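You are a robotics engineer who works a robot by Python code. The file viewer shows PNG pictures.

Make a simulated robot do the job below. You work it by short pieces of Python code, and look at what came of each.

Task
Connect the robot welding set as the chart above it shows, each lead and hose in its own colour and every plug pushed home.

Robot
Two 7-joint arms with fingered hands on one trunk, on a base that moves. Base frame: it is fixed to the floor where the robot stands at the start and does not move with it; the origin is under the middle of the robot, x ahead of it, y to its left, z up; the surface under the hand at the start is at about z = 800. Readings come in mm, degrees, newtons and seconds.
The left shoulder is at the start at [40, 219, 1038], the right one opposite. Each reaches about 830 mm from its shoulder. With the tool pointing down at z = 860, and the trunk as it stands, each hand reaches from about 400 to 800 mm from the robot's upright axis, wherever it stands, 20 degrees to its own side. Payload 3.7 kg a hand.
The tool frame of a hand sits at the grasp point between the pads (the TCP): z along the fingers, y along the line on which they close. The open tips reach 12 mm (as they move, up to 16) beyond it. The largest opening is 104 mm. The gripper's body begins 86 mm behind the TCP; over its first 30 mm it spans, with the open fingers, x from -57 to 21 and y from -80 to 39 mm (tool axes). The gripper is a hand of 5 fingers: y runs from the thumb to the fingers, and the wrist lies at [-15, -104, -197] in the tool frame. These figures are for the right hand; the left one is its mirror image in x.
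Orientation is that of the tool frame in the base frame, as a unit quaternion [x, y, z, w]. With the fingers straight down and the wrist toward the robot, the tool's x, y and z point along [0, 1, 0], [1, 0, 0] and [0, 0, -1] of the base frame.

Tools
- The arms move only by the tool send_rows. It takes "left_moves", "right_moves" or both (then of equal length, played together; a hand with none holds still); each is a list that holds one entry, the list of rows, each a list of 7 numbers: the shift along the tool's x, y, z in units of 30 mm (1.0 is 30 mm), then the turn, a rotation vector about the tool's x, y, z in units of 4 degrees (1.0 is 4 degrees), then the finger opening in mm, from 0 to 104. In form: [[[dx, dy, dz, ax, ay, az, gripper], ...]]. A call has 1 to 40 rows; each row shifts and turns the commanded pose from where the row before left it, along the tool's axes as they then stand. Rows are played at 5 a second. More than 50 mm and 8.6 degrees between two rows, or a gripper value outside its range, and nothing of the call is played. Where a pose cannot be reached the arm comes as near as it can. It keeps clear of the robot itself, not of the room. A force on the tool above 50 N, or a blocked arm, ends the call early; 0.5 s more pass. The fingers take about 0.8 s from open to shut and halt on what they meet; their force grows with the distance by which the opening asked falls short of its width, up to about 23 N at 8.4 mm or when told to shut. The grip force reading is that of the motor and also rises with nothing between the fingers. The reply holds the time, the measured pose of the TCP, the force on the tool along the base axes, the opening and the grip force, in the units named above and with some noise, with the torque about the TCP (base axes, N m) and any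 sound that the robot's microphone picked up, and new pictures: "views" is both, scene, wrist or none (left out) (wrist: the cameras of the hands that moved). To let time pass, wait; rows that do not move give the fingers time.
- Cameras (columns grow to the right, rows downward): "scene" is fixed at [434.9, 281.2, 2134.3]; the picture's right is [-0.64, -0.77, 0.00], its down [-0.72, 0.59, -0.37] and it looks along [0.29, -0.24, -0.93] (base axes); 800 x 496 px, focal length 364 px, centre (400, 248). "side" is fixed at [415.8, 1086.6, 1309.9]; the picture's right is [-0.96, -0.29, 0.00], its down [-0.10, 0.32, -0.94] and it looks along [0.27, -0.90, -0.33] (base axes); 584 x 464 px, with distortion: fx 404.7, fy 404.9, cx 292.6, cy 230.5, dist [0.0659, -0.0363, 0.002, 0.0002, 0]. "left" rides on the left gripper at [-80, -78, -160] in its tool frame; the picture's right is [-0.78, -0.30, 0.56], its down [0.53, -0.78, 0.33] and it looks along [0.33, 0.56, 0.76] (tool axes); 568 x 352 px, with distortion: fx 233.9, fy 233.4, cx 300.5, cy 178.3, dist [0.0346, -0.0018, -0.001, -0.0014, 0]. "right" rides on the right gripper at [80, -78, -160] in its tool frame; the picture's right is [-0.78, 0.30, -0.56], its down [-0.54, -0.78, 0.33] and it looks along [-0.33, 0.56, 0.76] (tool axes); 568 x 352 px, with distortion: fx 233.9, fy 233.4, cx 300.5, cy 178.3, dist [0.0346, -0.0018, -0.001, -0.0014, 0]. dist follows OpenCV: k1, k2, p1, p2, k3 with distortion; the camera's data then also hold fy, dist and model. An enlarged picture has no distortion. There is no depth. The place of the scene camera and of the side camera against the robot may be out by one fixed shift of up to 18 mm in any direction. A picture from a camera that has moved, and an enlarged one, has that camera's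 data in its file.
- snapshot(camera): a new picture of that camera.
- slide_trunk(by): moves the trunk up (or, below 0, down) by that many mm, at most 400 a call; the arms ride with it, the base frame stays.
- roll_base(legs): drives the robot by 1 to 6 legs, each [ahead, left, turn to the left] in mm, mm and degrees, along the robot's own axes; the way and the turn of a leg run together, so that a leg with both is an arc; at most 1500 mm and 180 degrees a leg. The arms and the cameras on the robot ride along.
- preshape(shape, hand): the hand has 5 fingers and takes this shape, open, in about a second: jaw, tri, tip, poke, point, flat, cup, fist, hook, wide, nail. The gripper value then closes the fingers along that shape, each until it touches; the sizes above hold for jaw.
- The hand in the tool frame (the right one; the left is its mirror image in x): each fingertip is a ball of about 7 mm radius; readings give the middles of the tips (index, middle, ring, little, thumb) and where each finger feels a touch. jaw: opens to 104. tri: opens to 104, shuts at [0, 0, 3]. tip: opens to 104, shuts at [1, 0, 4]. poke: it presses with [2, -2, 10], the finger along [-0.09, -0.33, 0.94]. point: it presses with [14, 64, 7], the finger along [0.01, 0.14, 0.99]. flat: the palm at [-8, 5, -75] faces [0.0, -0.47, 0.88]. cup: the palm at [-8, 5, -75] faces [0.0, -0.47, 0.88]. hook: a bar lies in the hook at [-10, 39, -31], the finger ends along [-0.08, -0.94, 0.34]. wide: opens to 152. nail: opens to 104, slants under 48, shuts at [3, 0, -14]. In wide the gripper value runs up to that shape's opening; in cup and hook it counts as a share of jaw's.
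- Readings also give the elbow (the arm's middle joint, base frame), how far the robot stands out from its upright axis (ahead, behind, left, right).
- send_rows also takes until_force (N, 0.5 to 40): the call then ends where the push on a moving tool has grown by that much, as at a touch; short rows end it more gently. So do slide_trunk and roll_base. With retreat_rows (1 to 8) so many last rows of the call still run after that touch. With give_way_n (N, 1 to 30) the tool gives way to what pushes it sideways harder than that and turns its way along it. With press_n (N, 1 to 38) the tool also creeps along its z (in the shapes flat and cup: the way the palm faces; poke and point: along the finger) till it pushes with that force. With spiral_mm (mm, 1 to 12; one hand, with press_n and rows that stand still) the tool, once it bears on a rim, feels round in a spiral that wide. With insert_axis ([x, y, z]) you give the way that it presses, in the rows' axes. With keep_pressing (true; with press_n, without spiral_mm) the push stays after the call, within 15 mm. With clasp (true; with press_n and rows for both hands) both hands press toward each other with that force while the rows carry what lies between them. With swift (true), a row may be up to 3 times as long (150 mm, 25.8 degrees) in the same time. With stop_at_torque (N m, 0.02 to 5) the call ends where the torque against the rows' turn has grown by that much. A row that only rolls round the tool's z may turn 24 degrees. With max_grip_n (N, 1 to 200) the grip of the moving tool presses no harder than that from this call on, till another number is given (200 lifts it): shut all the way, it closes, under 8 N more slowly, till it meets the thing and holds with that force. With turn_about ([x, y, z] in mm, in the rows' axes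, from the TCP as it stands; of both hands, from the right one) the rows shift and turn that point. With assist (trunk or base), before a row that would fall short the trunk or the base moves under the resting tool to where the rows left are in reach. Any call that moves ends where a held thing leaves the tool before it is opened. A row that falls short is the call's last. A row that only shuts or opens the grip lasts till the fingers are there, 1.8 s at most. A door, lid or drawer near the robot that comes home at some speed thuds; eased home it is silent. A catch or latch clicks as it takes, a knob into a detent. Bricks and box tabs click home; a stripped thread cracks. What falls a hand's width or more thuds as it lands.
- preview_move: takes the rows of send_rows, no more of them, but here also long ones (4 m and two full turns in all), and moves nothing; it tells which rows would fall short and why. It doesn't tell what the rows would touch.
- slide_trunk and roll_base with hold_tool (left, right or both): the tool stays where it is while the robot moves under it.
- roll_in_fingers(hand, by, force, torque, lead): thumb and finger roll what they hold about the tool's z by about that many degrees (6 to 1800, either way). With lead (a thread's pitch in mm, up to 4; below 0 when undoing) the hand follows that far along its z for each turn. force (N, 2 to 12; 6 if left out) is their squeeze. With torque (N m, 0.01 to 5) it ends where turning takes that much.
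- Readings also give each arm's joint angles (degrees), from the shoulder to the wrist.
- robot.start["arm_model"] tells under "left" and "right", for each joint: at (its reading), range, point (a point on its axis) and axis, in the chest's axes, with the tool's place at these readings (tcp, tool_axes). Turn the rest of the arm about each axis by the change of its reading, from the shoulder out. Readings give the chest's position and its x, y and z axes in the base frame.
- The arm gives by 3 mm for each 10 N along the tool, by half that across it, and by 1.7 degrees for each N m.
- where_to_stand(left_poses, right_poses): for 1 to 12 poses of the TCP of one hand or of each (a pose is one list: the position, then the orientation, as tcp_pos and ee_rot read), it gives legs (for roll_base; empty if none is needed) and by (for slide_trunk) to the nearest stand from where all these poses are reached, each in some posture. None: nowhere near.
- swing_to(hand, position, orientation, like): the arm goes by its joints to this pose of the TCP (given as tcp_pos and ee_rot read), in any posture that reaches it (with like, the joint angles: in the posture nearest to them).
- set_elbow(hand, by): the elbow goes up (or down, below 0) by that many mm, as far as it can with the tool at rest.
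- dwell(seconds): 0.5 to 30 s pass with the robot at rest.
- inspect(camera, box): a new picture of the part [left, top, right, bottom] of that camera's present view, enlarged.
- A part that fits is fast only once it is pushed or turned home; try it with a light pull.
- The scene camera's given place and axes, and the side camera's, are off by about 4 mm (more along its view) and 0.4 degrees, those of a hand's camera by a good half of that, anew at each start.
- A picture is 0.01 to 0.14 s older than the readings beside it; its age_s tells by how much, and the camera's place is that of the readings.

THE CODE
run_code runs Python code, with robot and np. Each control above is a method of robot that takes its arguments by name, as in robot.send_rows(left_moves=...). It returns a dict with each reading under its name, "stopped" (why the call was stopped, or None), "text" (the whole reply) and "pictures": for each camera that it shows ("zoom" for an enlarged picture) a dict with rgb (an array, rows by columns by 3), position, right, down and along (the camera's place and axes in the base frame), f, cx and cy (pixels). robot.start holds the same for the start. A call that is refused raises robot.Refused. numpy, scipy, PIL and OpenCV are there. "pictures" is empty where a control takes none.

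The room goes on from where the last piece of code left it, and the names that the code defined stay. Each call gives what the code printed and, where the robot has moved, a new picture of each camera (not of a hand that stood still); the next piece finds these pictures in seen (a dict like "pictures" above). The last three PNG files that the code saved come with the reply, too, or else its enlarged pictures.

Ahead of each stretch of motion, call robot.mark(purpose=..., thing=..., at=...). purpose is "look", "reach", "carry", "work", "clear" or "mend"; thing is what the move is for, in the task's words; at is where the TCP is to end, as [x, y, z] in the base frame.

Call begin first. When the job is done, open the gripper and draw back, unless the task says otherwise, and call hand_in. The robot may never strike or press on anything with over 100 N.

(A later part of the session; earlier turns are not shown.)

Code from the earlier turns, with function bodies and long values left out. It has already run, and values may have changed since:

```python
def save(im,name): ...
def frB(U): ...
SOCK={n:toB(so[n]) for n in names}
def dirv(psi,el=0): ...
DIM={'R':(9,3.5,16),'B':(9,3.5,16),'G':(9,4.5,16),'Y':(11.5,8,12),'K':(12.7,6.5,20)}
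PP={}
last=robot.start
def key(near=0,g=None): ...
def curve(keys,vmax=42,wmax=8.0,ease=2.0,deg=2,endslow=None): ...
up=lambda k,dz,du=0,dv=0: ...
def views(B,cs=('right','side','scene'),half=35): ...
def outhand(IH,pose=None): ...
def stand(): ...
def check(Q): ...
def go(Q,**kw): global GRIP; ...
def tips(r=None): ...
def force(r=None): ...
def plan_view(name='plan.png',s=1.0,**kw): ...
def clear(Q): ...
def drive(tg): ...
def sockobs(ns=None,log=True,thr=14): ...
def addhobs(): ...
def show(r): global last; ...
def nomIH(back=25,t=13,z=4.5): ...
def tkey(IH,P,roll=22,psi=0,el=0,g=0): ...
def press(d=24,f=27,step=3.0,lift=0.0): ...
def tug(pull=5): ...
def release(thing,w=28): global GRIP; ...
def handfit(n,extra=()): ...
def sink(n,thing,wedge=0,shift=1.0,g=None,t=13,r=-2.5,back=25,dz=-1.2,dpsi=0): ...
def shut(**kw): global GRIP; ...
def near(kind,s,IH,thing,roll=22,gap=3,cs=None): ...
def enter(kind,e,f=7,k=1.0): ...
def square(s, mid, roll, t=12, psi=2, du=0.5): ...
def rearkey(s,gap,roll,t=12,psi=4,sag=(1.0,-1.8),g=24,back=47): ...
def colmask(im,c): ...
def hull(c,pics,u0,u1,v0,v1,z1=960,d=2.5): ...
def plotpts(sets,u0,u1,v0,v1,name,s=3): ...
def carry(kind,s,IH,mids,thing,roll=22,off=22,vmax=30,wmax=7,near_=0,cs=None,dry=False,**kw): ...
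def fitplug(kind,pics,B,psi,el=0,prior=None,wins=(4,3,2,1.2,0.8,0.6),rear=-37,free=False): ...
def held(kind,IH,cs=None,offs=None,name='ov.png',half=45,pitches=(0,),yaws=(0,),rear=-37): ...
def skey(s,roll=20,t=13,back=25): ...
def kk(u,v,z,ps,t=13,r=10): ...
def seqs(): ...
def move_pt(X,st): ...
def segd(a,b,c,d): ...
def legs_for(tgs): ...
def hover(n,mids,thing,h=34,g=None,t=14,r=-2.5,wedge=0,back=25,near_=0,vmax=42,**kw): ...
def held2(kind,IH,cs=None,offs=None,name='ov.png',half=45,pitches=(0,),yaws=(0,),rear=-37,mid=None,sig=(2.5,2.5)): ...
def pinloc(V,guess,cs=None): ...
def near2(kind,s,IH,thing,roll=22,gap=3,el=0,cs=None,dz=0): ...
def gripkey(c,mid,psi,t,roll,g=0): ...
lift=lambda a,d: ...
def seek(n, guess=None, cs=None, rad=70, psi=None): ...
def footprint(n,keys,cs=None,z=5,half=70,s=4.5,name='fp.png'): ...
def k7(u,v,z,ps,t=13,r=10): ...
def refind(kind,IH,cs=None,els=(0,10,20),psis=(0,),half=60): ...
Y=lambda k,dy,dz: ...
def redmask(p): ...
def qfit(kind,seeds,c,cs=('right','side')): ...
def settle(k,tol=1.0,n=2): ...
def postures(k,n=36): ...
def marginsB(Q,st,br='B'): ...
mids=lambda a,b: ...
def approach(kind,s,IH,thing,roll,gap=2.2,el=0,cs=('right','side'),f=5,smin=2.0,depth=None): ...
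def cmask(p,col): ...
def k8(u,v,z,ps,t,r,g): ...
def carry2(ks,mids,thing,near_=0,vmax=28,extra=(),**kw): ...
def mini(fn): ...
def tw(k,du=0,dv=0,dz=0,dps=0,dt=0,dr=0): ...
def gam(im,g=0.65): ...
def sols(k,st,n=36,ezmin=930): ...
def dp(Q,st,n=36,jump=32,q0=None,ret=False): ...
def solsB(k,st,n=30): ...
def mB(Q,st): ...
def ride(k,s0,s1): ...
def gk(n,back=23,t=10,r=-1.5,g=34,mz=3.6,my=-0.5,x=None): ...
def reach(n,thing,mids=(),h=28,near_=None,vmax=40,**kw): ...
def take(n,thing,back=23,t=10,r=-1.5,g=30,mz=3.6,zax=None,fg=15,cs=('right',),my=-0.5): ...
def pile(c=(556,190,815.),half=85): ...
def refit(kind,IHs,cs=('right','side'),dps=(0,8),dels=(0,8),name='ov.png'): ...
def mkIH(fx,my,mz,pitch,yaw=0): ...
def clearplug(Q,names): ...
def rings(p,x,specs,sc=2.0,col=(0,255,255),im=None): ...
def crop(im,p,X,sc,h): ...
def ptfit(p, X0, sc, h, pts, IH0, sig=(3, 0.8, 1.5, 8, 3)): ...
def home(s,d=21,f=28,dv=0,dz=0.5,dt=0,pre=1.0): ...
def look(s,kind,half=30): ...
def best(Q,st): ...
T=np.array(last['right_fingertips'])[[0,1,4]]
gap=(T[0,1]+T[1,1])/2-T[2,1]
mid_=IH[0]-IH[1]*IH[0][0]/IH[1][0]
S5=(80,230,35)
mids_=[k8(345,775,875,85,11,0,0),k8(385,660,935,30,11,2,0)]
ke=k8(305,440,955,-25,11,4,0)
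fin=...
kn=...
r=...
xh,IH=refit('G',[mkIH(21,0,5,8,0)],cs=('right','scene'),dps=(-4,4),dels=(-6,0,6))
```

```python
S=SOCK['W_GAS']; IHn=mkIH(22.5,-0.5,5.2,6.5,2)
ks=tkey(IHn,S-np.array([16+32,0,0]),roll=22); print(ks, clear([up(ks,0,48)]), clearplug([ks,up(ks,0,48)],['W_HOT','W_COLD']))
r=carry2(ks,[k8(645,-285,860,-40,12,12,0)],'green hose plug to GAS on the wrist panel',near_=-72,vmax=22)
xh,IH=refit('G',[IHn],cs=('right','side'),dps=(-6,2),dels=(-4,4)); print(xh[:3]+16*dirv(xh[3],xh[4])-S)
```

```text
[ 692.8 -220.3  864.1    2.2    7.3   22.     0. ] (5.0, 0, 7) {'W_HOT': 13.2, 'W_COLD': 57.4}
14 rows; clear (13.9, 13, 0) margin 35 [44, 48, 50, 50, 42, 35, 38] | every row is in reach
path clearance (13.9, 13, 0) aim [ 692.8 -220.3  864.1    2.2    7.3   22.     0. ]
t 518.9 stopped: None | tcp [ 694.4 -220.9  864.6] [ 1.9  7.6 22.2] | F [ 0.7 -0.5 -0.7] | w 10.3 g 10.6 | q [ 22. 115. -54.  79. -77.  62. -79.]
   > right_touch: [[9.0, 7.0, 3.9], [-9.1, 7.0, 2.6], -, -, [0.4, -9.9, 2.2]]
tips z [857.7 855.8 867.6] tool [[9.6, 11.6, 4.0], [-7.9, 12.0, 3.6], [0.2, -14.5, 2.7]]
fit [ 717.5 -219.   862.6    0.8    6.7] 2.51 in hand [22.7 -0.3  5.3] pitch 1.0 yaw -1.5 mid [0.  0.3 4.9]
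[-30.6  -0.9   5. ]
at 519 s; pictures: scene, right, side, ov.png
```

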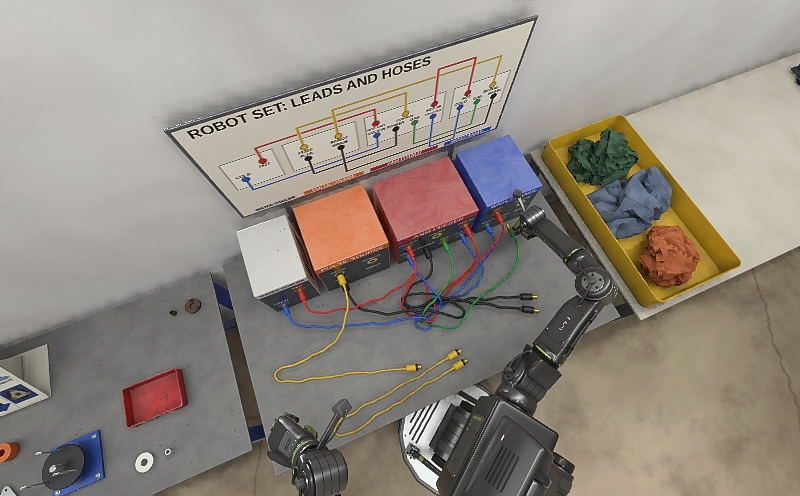

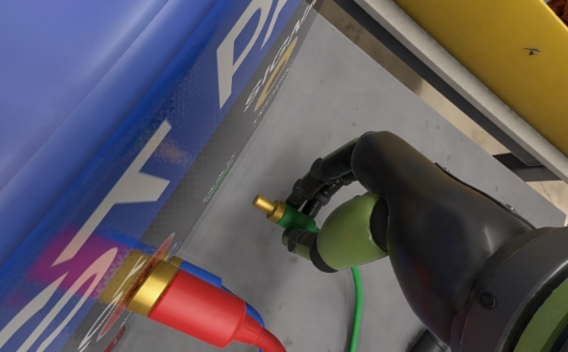

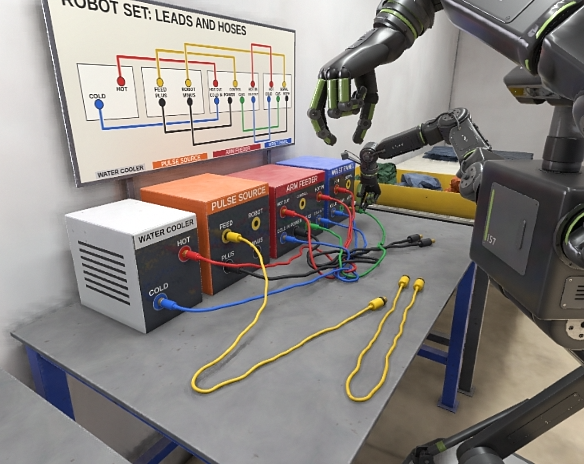

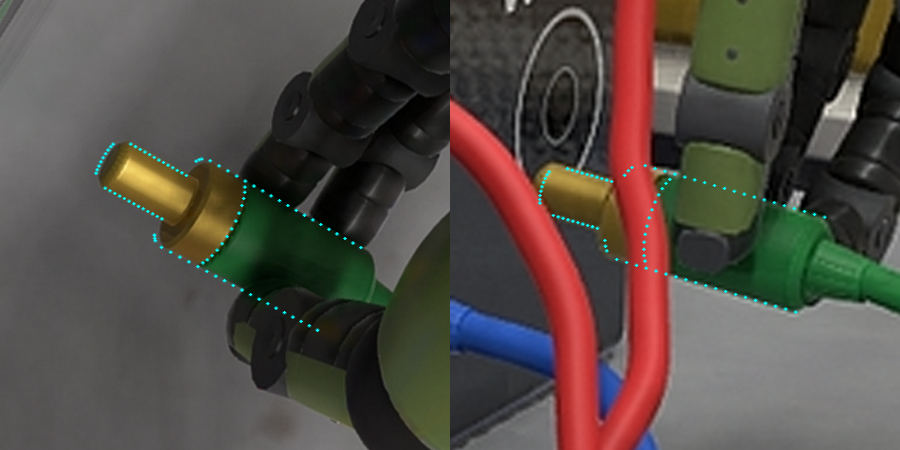

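```python
X0=S-np.array([22,0,0]); V=views(X0,cs=('right','side'),half=42); ims=[]
for c_,p in V.items():
    sc=4 if c_=='side' else 2.6
    im=rings(p,np.r_[S,0,0],[(0,5.5),(0,18.3)],sc,(255,0,255)); im=rings(p,xh,[(15.5,4.5),(0,9),(-38,9),(-52,4.8)],sc,(0,255,255),im)
    ims.append(crop(im,p,X0-np.array([12,0,0]),sc,470))
save(np.hstack(ims),'ov.png')
for el in (0,2,4):
    kh=tkey(IH,S,roll=22,el=el); print(el,kh,clear([up(kh,0,-8)]),clear([tw(kh,0,0,0,0,5)]),clearplug([kh],['W_HOT']))
```

```text
0 [ 741.2 -219.5  864.2   -1.6    0.4   22.     0. ] (4.4, 0, 0) (6.4, 0, 7) {'W_HOT': 12.5}
2 [ 741.1 -219.5  863.4   -0.8    2.5   22.     0. ] (6.5, 0, 0) (7.4, 0, 7) {'W_HOT': 12.1}
4 [ 741.  -219.5  862.6   -0.     4.7   22.     0. ] (8.3, 0, 0) (8.4, 0, 7) {'W_HOT': 11.8}
at 519 s; pictures: ov.png
```

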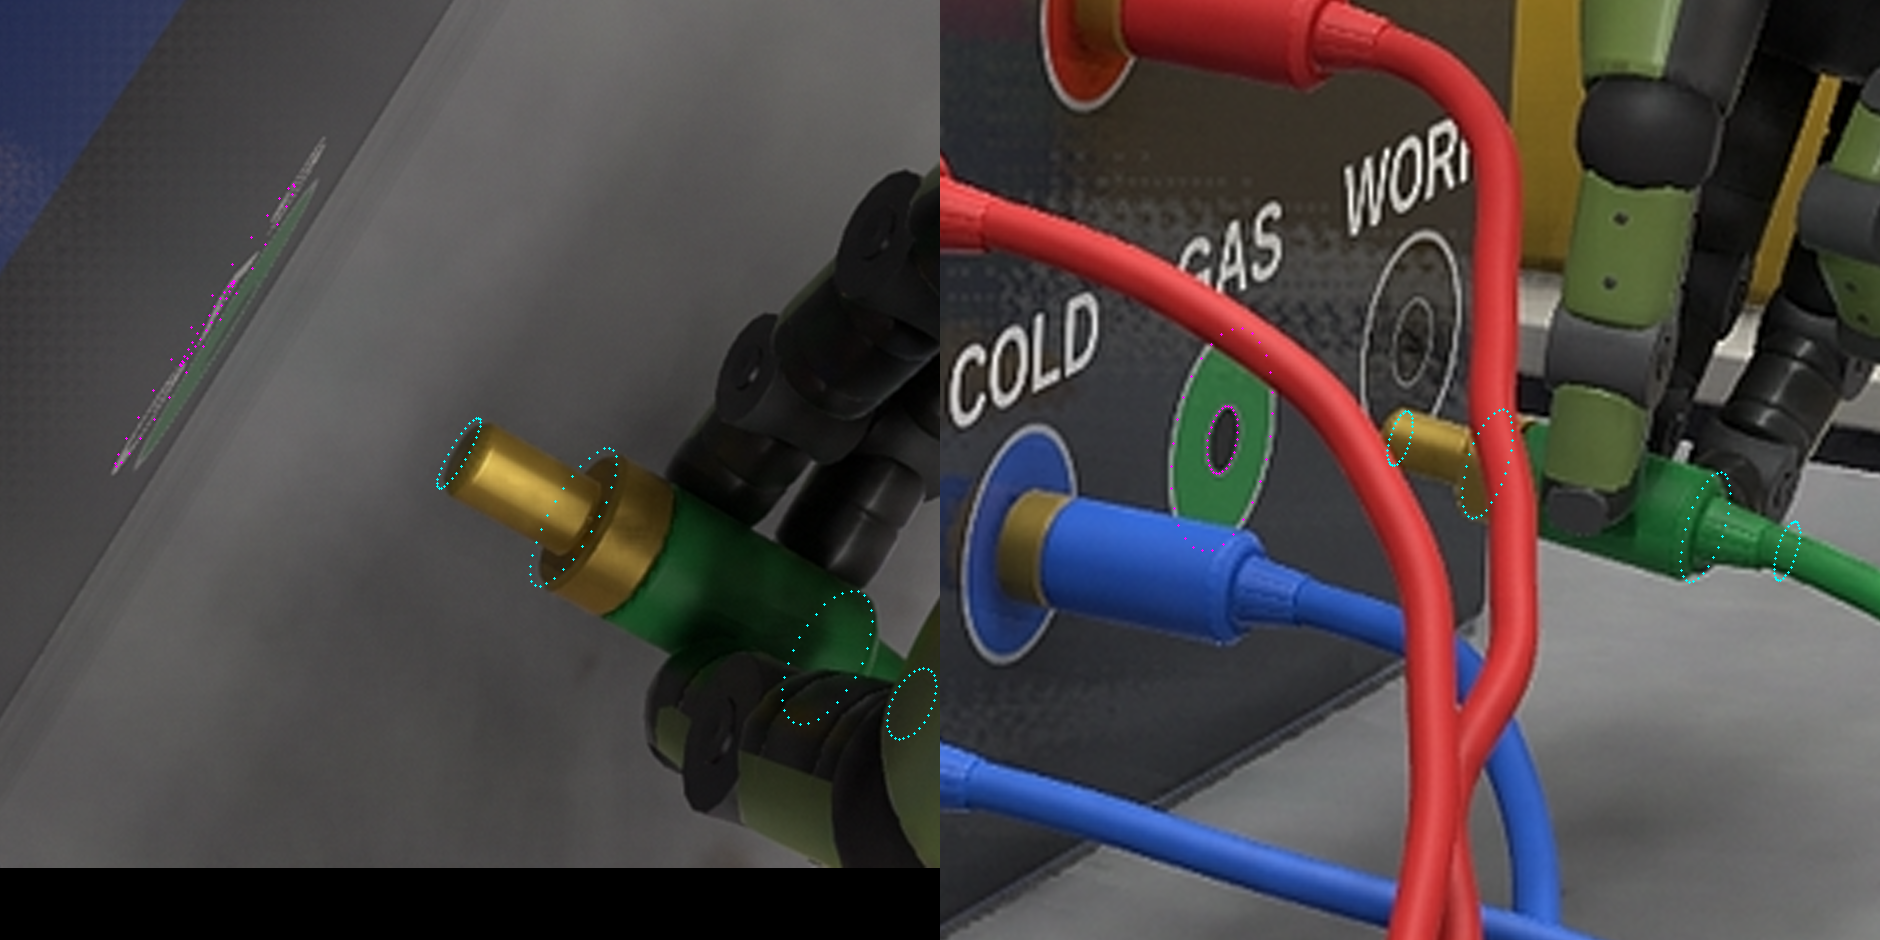

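```python
ks=tkey(IH,S+np.array([-3.8,-0.9,0])-16*dirv(0,1.0),roll=22,el=1.0); print(ks,clear([ks]))
robot.mark(purpose='work',thing='green hose plug into GAS on the wrist panel',at=frB(up(ks,0,19)[:3]).tolist())
k0=key(0,g=0); mid=ks.copy(); mid[0]=(k0[0]+ks[0])/2; mid[4]+=1.5
go(curve([k0,mid,ks],vmax=12,wmax=4,ease=1)); tips()
def sidelook(s,kind,IH,half=22,sc=6,h=440):
    S=SOCK[s]; r_,pr,L=DIM[kind]
    xp=outhand(IH); print('pred',xp,'tip',xp[:3]+L*dirv(xp[3],xp[4])-S)
    X0=S-np.array([22,0,0]); p=views(X0,cs=('side',),half=half)['side']
    i2=rings(p,xp,[(L-.5,pr),(0,r_),(-38,r_)],sc); i2=rings(p,np.r_[S,0,0],[(0,pr+1),(0,18.3)],sc,(255,0,255),i2)
    save(crop(i2,p,X0,sc,h),'ov.png'); return p,X0
p2,X0=sidelook('W_GAS','G',IH)
```

```text
[ 721.4 -220.4  863.5   -1.2    1.4   22.     0. ] (5.2, 0, 0)
t 520.1 stopped: None | tcp [ 721.2 -220.6  863.4] [-1.2  1.3 21.8] | F [0.  0.  0.1] | w 10.8 g 10.1 | q [ 12. 104. -34.  64. -83.  77. -84.]
   > right_touch: [[9.4, 7.3, 4.3], [-9.3, 6.9, 2.4], -, -, [0.9, -9.0, 2.7]]
tips z [855.6 854.6 866.3] tool [[9.6, 11.6, 4.0], [-8.6, 12.3, 4.4], [1.3, -14.9, 2.9]]
pred [ 744.1 -219.1  859.1    0.1    0.9] tip [-4.  -1.2 -0.2]
at 520 s; pictures: scene, right, side, ov.png
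```

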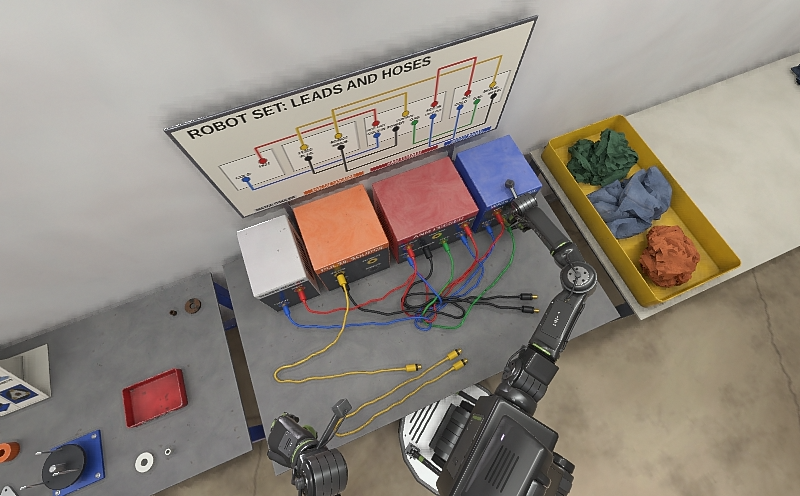

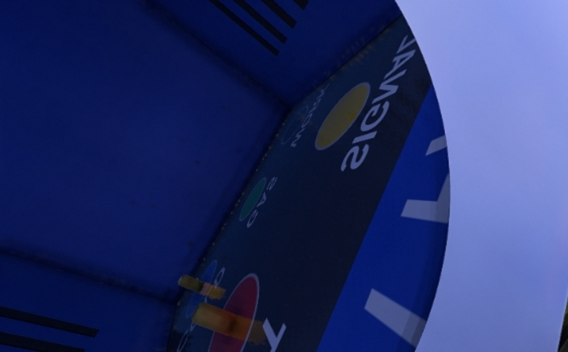

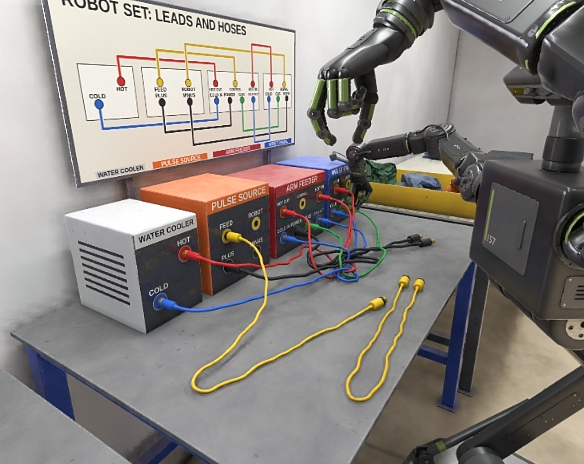

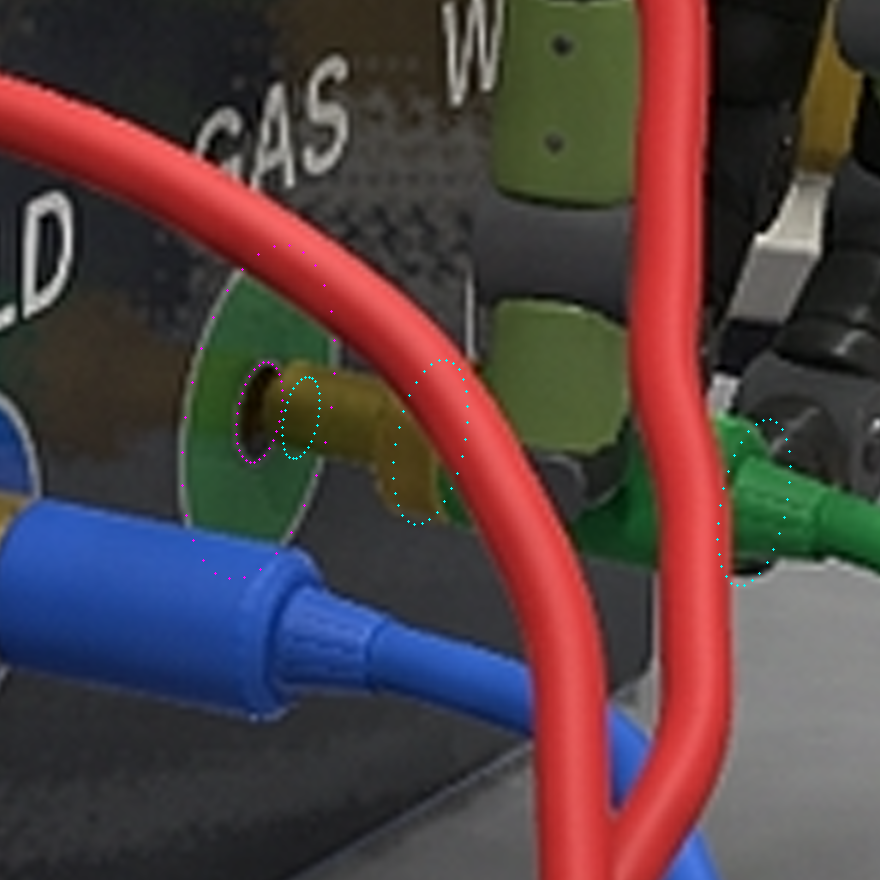

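```python
k0=key(0,g=0)
go([tw(k0,0,0,-1.3)]+[tw(k0,d_,0,-1.3) for d_ in np.arange(1.5,14,2.)],until_force=5); tips()
p2,X0=sidelook('W_GAS','G',IH)
```

```text
t 526.1 stopped: stopped in row 8 (right hand): the force on the tool changed by as much as was asked; the commanded pose now lies on the row's line, as far along as the tool got | tcp [ 729.3 -222.7  861.1] [-1.4  0.9 21.8] | F [-2.7  0.6 -0.8] | w 10.7 g 15.4 | q [  8. 101. -28.  61. -86.  80. -85.]
   > right_touch: [[8.1, 5.6, 4.6], [-10.0, 8.5, 3.4], -, -, [-0.7, -10.2, 2.8]]
tips z [853.3 852.3 864.3] tool [[8.3, 10.2, 4.5], [-8.6, 12.3, 4.4], [-1.3, -14.7, 2.4]]
pred [ 752.1 -221.1  856.6    0.     0.5] tip [ 4.1 -3.2 -2.7]
at 526 s; pictures: scene, right, side, ov.png
```

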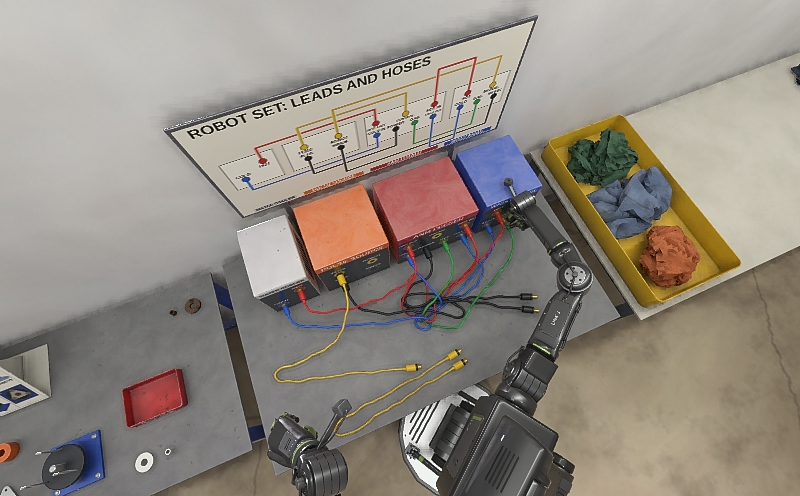

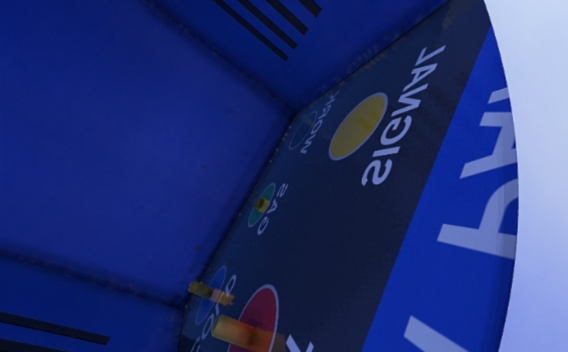

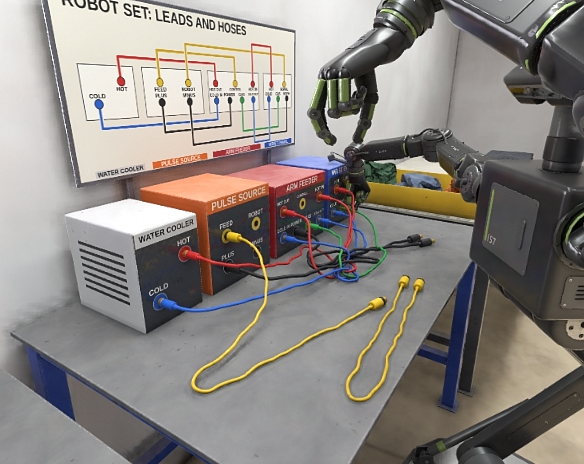

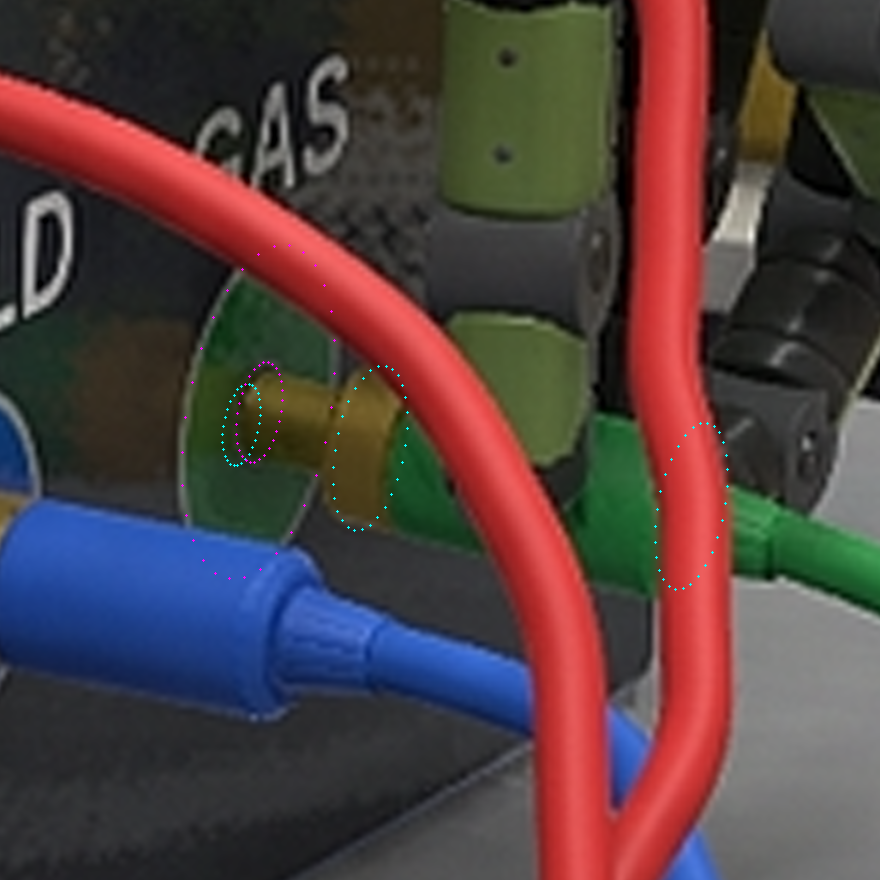

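```python
k0=key(0,g=0)
go([tw(k0,0.5,0.8,1.5),tw(k0,2,1.5,2.8,0,1),tw(k0,4,1.5,2.8,0,2)],until_force=8); 
r=home('W_GAS',d=21,dz=0.3,dt=3,pre=0.6)
p2,X0=sidelook('W_GAS','G',IH)
```

```text
t 527.2 stopped: None | tcp [ 731.5 -221.   863.3] [-1.5  2.9 21.8] | F [-3.9 -0.4 -1. ] | w 10.8 g 14.6 | q [ 10. 103. -30.  63. -85.  77. -83.]
   > right_touch: [[8.8, 7.1, 5.0], [-9.2, 6.8, 2.2], -, -, [-0.1, -9.6, 3.2]]
t 528.0 stopped: None | tcp [ 731.4 -221.   863.3] [-1.4  2.8 21.8] | F [-3.6  1.  -2.8] | w 9.0 g 22.8 | q [ 10. 103. -30.  63. -85.  78. -83.]
   > right_touch: [[9.2, 6.4, 4.1], [-8.2, 6.9, 3.2], -, -, [-0.3, -10.2, 3.2]]
t 529.7 stopped: None | tcp [ 748.2 -221.4  864.5] [-1.9  5.1 21.5] | F [-19.5   0.2  -0.8] | w 8.1 g 22.8 | q [  5.  98. -19.  58. -92.  80. -82.]
   > right_touch: [[7.2, 7.3, 4.0], [-6.8, 7.7, 2.5], -, -, [-7.9, -8.9, 1.8]]
   > heard: snap
tips z [857.1 855.8 867.1] tool [[8.0, 11.0, 4.4], [-8.6, 11.3, 4.2], [-8.1, -14.4, 2.2]]
pred [ 771.3 -220.7  861.6   -2.     4.4] tip [23.3 -3.3  3.3]
at 530 s; pictures: scene, right, side, ov.png
```

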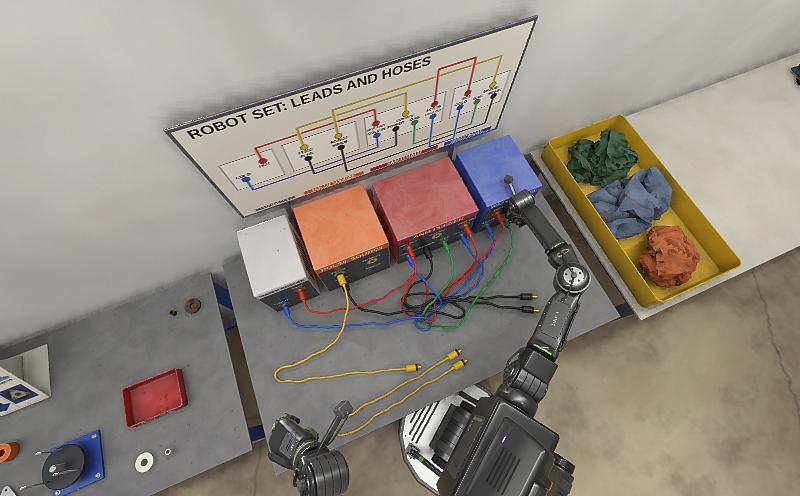

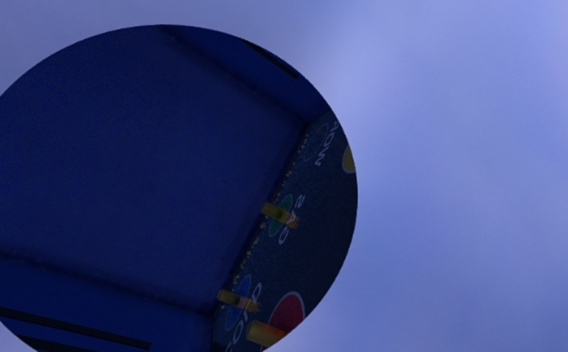

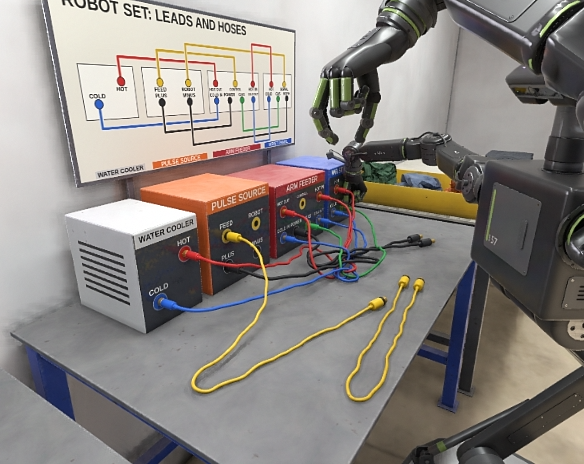

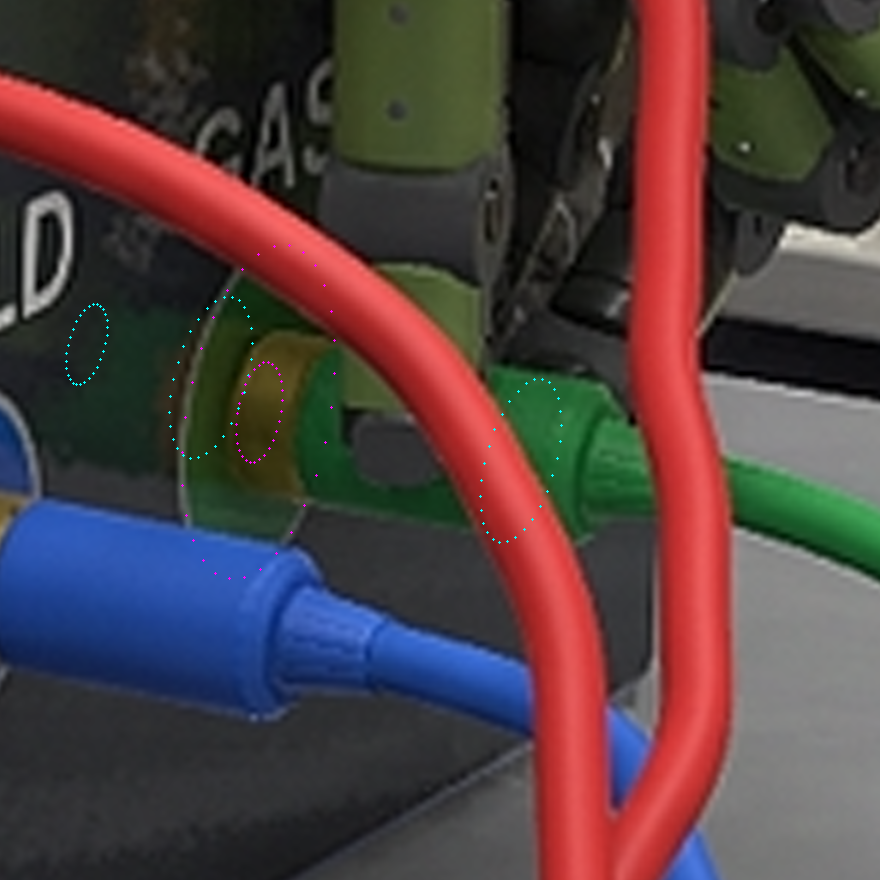

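```python
k0=key(0,g=0)
robot.mark(purpose='work',thing='green hose plug in GAS, light pull',at=frB(tw(k0,-6)[:3]).tolist())
tug(5); tips(); F=force(); print(F)
p2,X0=sidelook('W_GAS','G',IH)
if F[0]>2:
    release('green hose plug in GAS on the wrist panel',32)
    PP['KB1']=np.array([449,-186,812.2,-108,0.]); PP['KB2']=np.array([407,-166,812.2,-120,0.])
    k0=key(0,g=32); ke=up(gk('KB1',back=25,t=14,g=36),62)
    Q=curve([k0,lift(k0,24)+np.r_[-16,0,0,0,3,0,0],k8(650,-235,915,-20,12,14,34),k8(520,-190,915,-85,14,2,36),ke],vmax=36)
    print(clearplug(Q,['W_HOT']))
    if check(Q):
        robot.mark(purpose='reach',thing='black lead plug',at=frB(gk('KB1',back=25,t=14)[:3]).tolist())
        go(Q); seek('KB1',cs=('right','side'),rad=35)
        footprint('KB1',[gk('KB1',back=25,t=14,g=33)],cs=('right',))
        plan_view('plan.png',1.3,u0=230,v0=-430,v1=830)
```

```text
t 530.7 stopped: None | tcp [ 743.6 -220.1  863.3] [-1.2  6.4 21.7] | F [ 7.3 -2.8 -3.1] | w 7.5 g 22.9 | q [ 12. 104. -32.  64. -85.  74. -80.]
   > right_touch: [[9.8, 8.1, 3.7], [-6.3, 8.4, 3.0], -, -, [-4.5, -9.4, 3.0]]
tips z [855.1 854.5 865.7] tool [[8.9, 12.5, 4.9], [-7.3, 11.8, 4.0], [-5.8, -12.6, 1.8]]
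[ 7.3 -2.8 -3.1]
pred [ 766.7 -219.3  860.9   -1.8    5.6] tip [18.6 -1.9  2.9]
t 532.6 stopped: None | tcp [ 741.4 -221.2  865.2] [-1.5  6.3 21.7] | F [ 0.8 -0.1  0.5] | w 32.0 g 0.1 | q [ 11. 103. -32.  64. -85.  74. -80.]
   > right_mean force: [1.67, -0.82, -0.91]
{'W_HOT': 15.7}
17 rows; clear (13.3, 0, 7) margin 37 [41, 38, 44, 40, 38, 37, 38, 40, 38] | every row is in reach
t 537.0 stopped: None | tcp [ 454.7 -162.   878.7] [-107.9   13.6   -1.6] | F [-0.3 -1.1  0. ] | w 33.9 g 0.1 | q [  8. 131. -59. 106. -43.  84.  26.]
KB1 (array([ 452. , -183.8,  811.9, -113. ,   -0.4]), (151, 165), 2.21)
at 537 s; pictures: scene, right, side, ov.png, fp.png, plan.png
```

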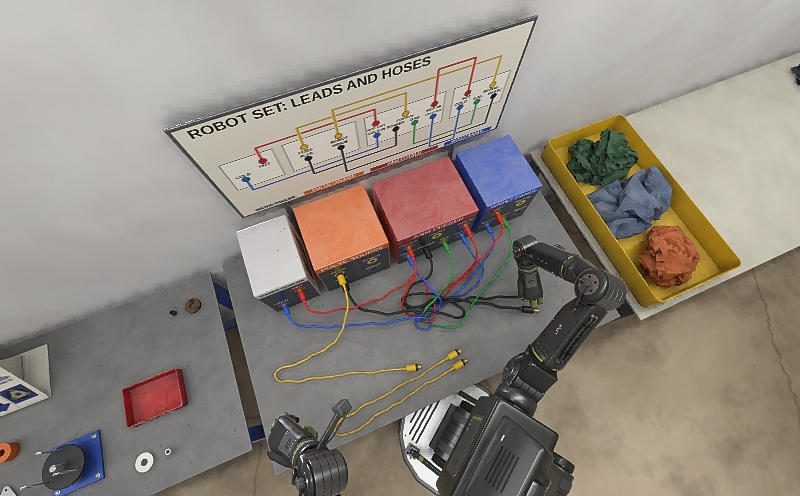

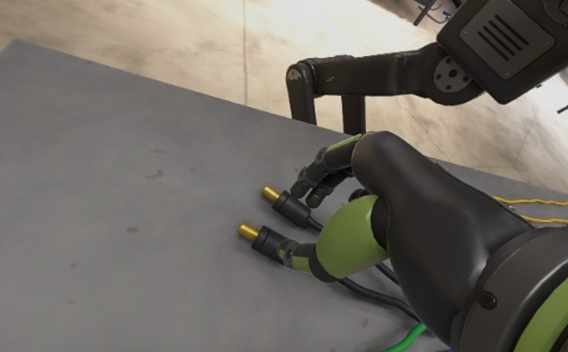

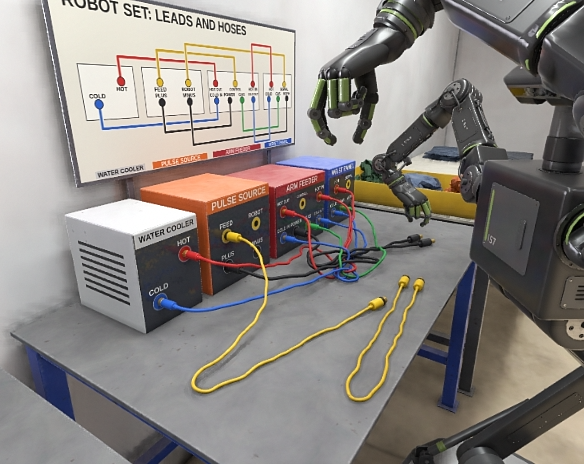

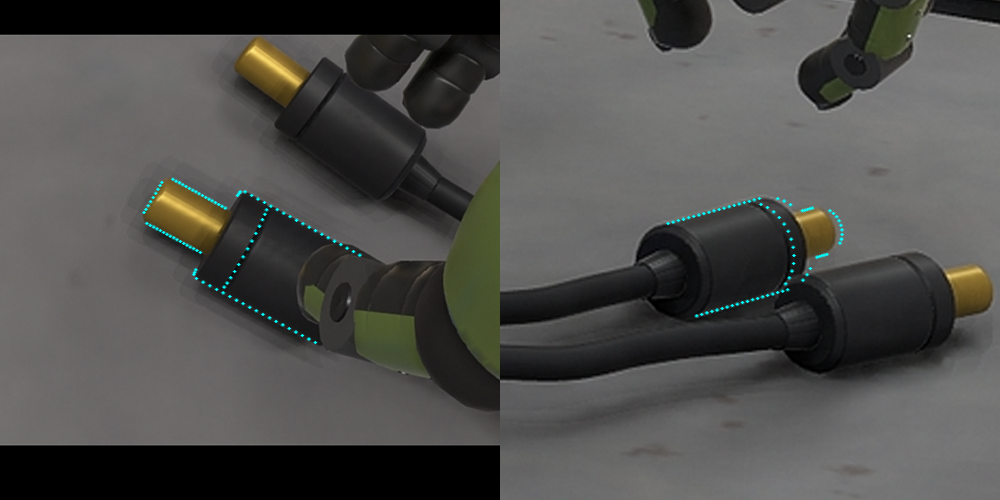

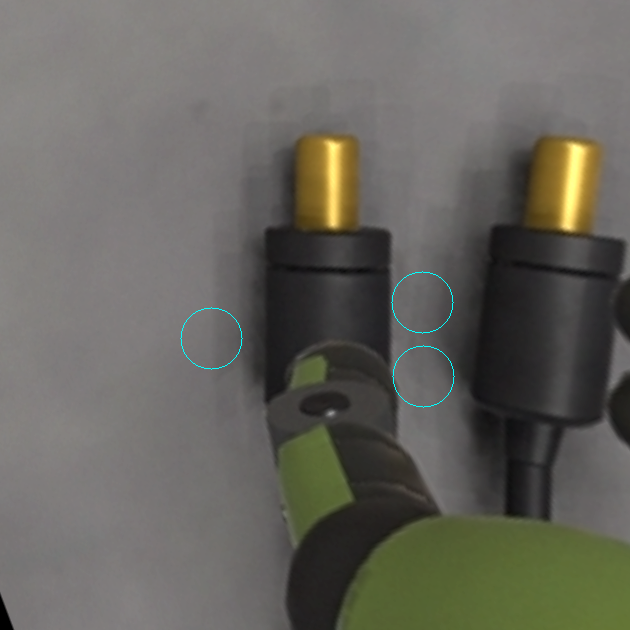

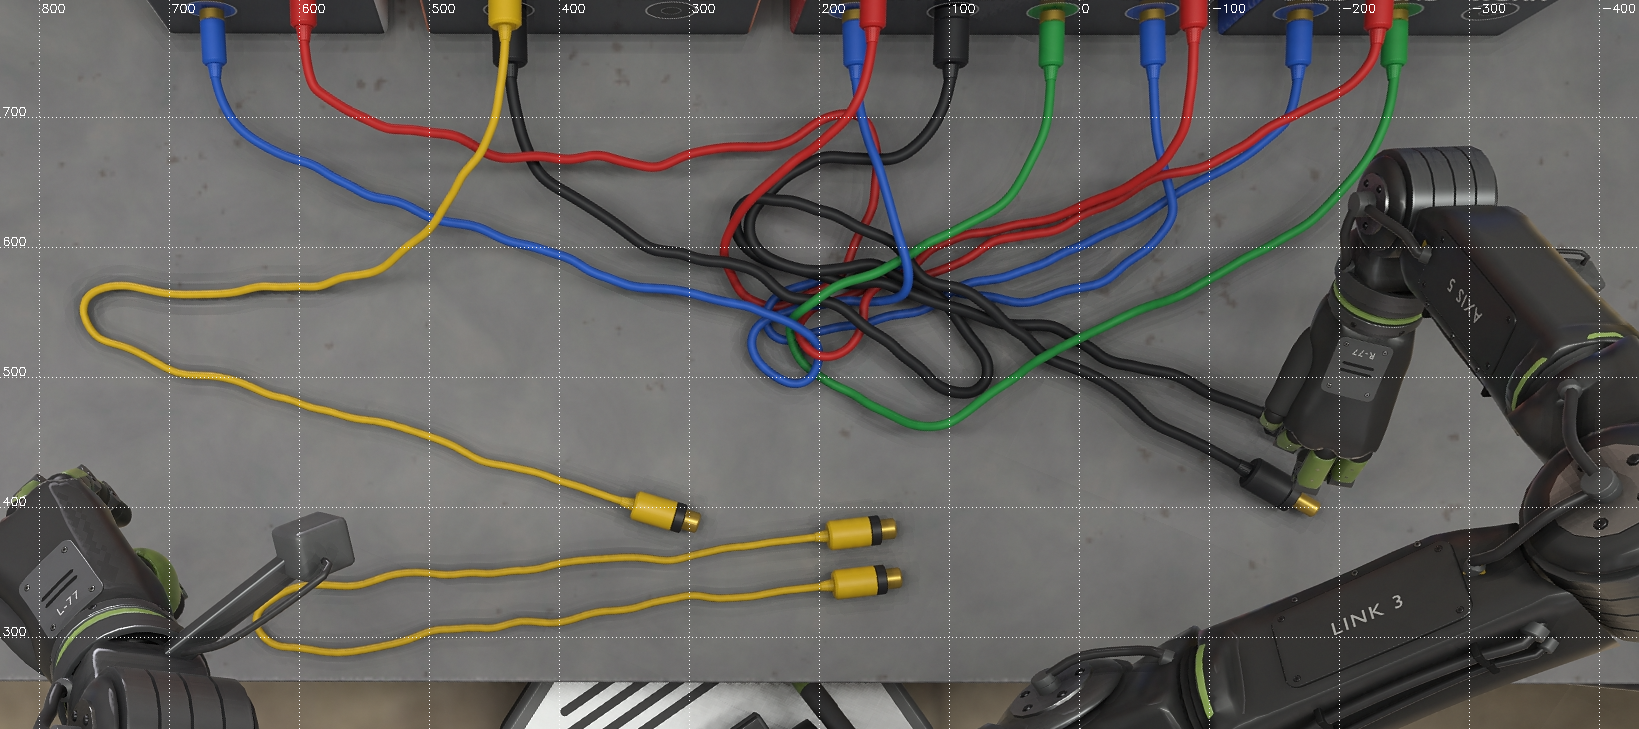

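```python
xh,IH=take('KB1','black lead plug',back=26,t=14,g=33,zax=812.0,mz=3.8,my=0.0,cs=('right','side'))
T=np.array(last['right_fingertips'])[[0,1,4]]
gap=(T[0,1]+T[1,1])/2-T[2,1]; mid_=IH[0]-IH[1]*IH[0][0]/IH[1][0]; print('tip gap',gap)
if 29<gap<38 and abs(mid_[1])<5 and 1<mid_[2]<7.5:
    k0=key(-113,g=0)
    r=carry2(k8(412,-280,834,-112,14,0,0),[up(k0,15,-6,-14),k8(435,-225,834,-112,14,0,0)],'black lead, draw it out of the tangle',near_=-113,vmax=16)
    xh,IH=refit('K',[IH],dps=(0,),dels=(-3,4))
    pile((570,130,815.),105)
    plan_view('plan.png',1.3,u0=230,v0=-430,v1=830)
```

```text
t 538.6 stopped: None | tcp [ 464.4 -160.3  816.1] [-112.9   14.2   -1.5] | F [0.6 0.5 0.1] | w 32.4 g 0.0 | q [  4. 121. -59. 101. -44.  78.  31.]
aim [ 462.6 -159.1  815.7 -113.    14.    -1.5   33. ] off [-1.8  1.2 -0.4]
t 539.8 stopped: None | tcp [ 461.8 -160.   814.9] [-112.7   14.2   -1.5] | F [-0.1 -0.1  0. ] | w 19.8 g 15.2 | q [  4. 121. -59. 102. -44.  78.  32.]
   > right_mean force: [0.09, 0.0, 0.64]
   > right_touch: [[8.8, 10.7, 4.3], [-8.9, 10.6, 3.2], -, -, [-0.7, -12.6, 2.8]]
tips z [813.6 809.3 811.7] tool [[9.0, 16.0, 4.1], [-8.7, 16.0, 4.0], [-0.2, -17.4, 2.8]]
held [ 452.8 -182.4  814.6 -112.5    2.7] (127, 135) 1.81 hand off [-0.6  0.1 -0.9] in hand [23.3 -0.4  6.2] pitch 11.4 yaw -0.2 mid [ 0.  -0.3  1.4]
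tip gap 33.4
11 rows; clear (113.9, 0, 2) margin 36 [36, 39, 40, 41, 43, 43] | every row is in reach
path clearance (113.9, 0, 2) aim [ 412. -280.  834. -112.   14.    0.    0.]
t 542.3 stopped: None | tcp [ 411.7 -278.2  833.5] [-112.4   14.1   -0.1] | F [ 1.1  1.6 -1.4] | w 17.7 g 15.0 | q [ 11. 126. -82.  94. -43.  75.   9.]
   > right_touch: [[9.0, 12.1, 4.3], [-8.7, 11.0, 4.2], -, -, [0.0, -13.4, 2.9]]
tips z [832.3 827.3 830.7] tool [[9.1, 15.3, 3.6], [-10.1, 14.8, 3.9], [-0.2, -17.4, 2.8]]
fit [ 401.5 -303.3  831.7 -111.6    5. ] 1.9 in hand [25.9 -0.1  8.3] pitch 9.1 yaw -0.7 mid [0.  0.2 4.1]
at 542 s; pictures: scene, right, side, ov.png, pile.png, plan.png
```

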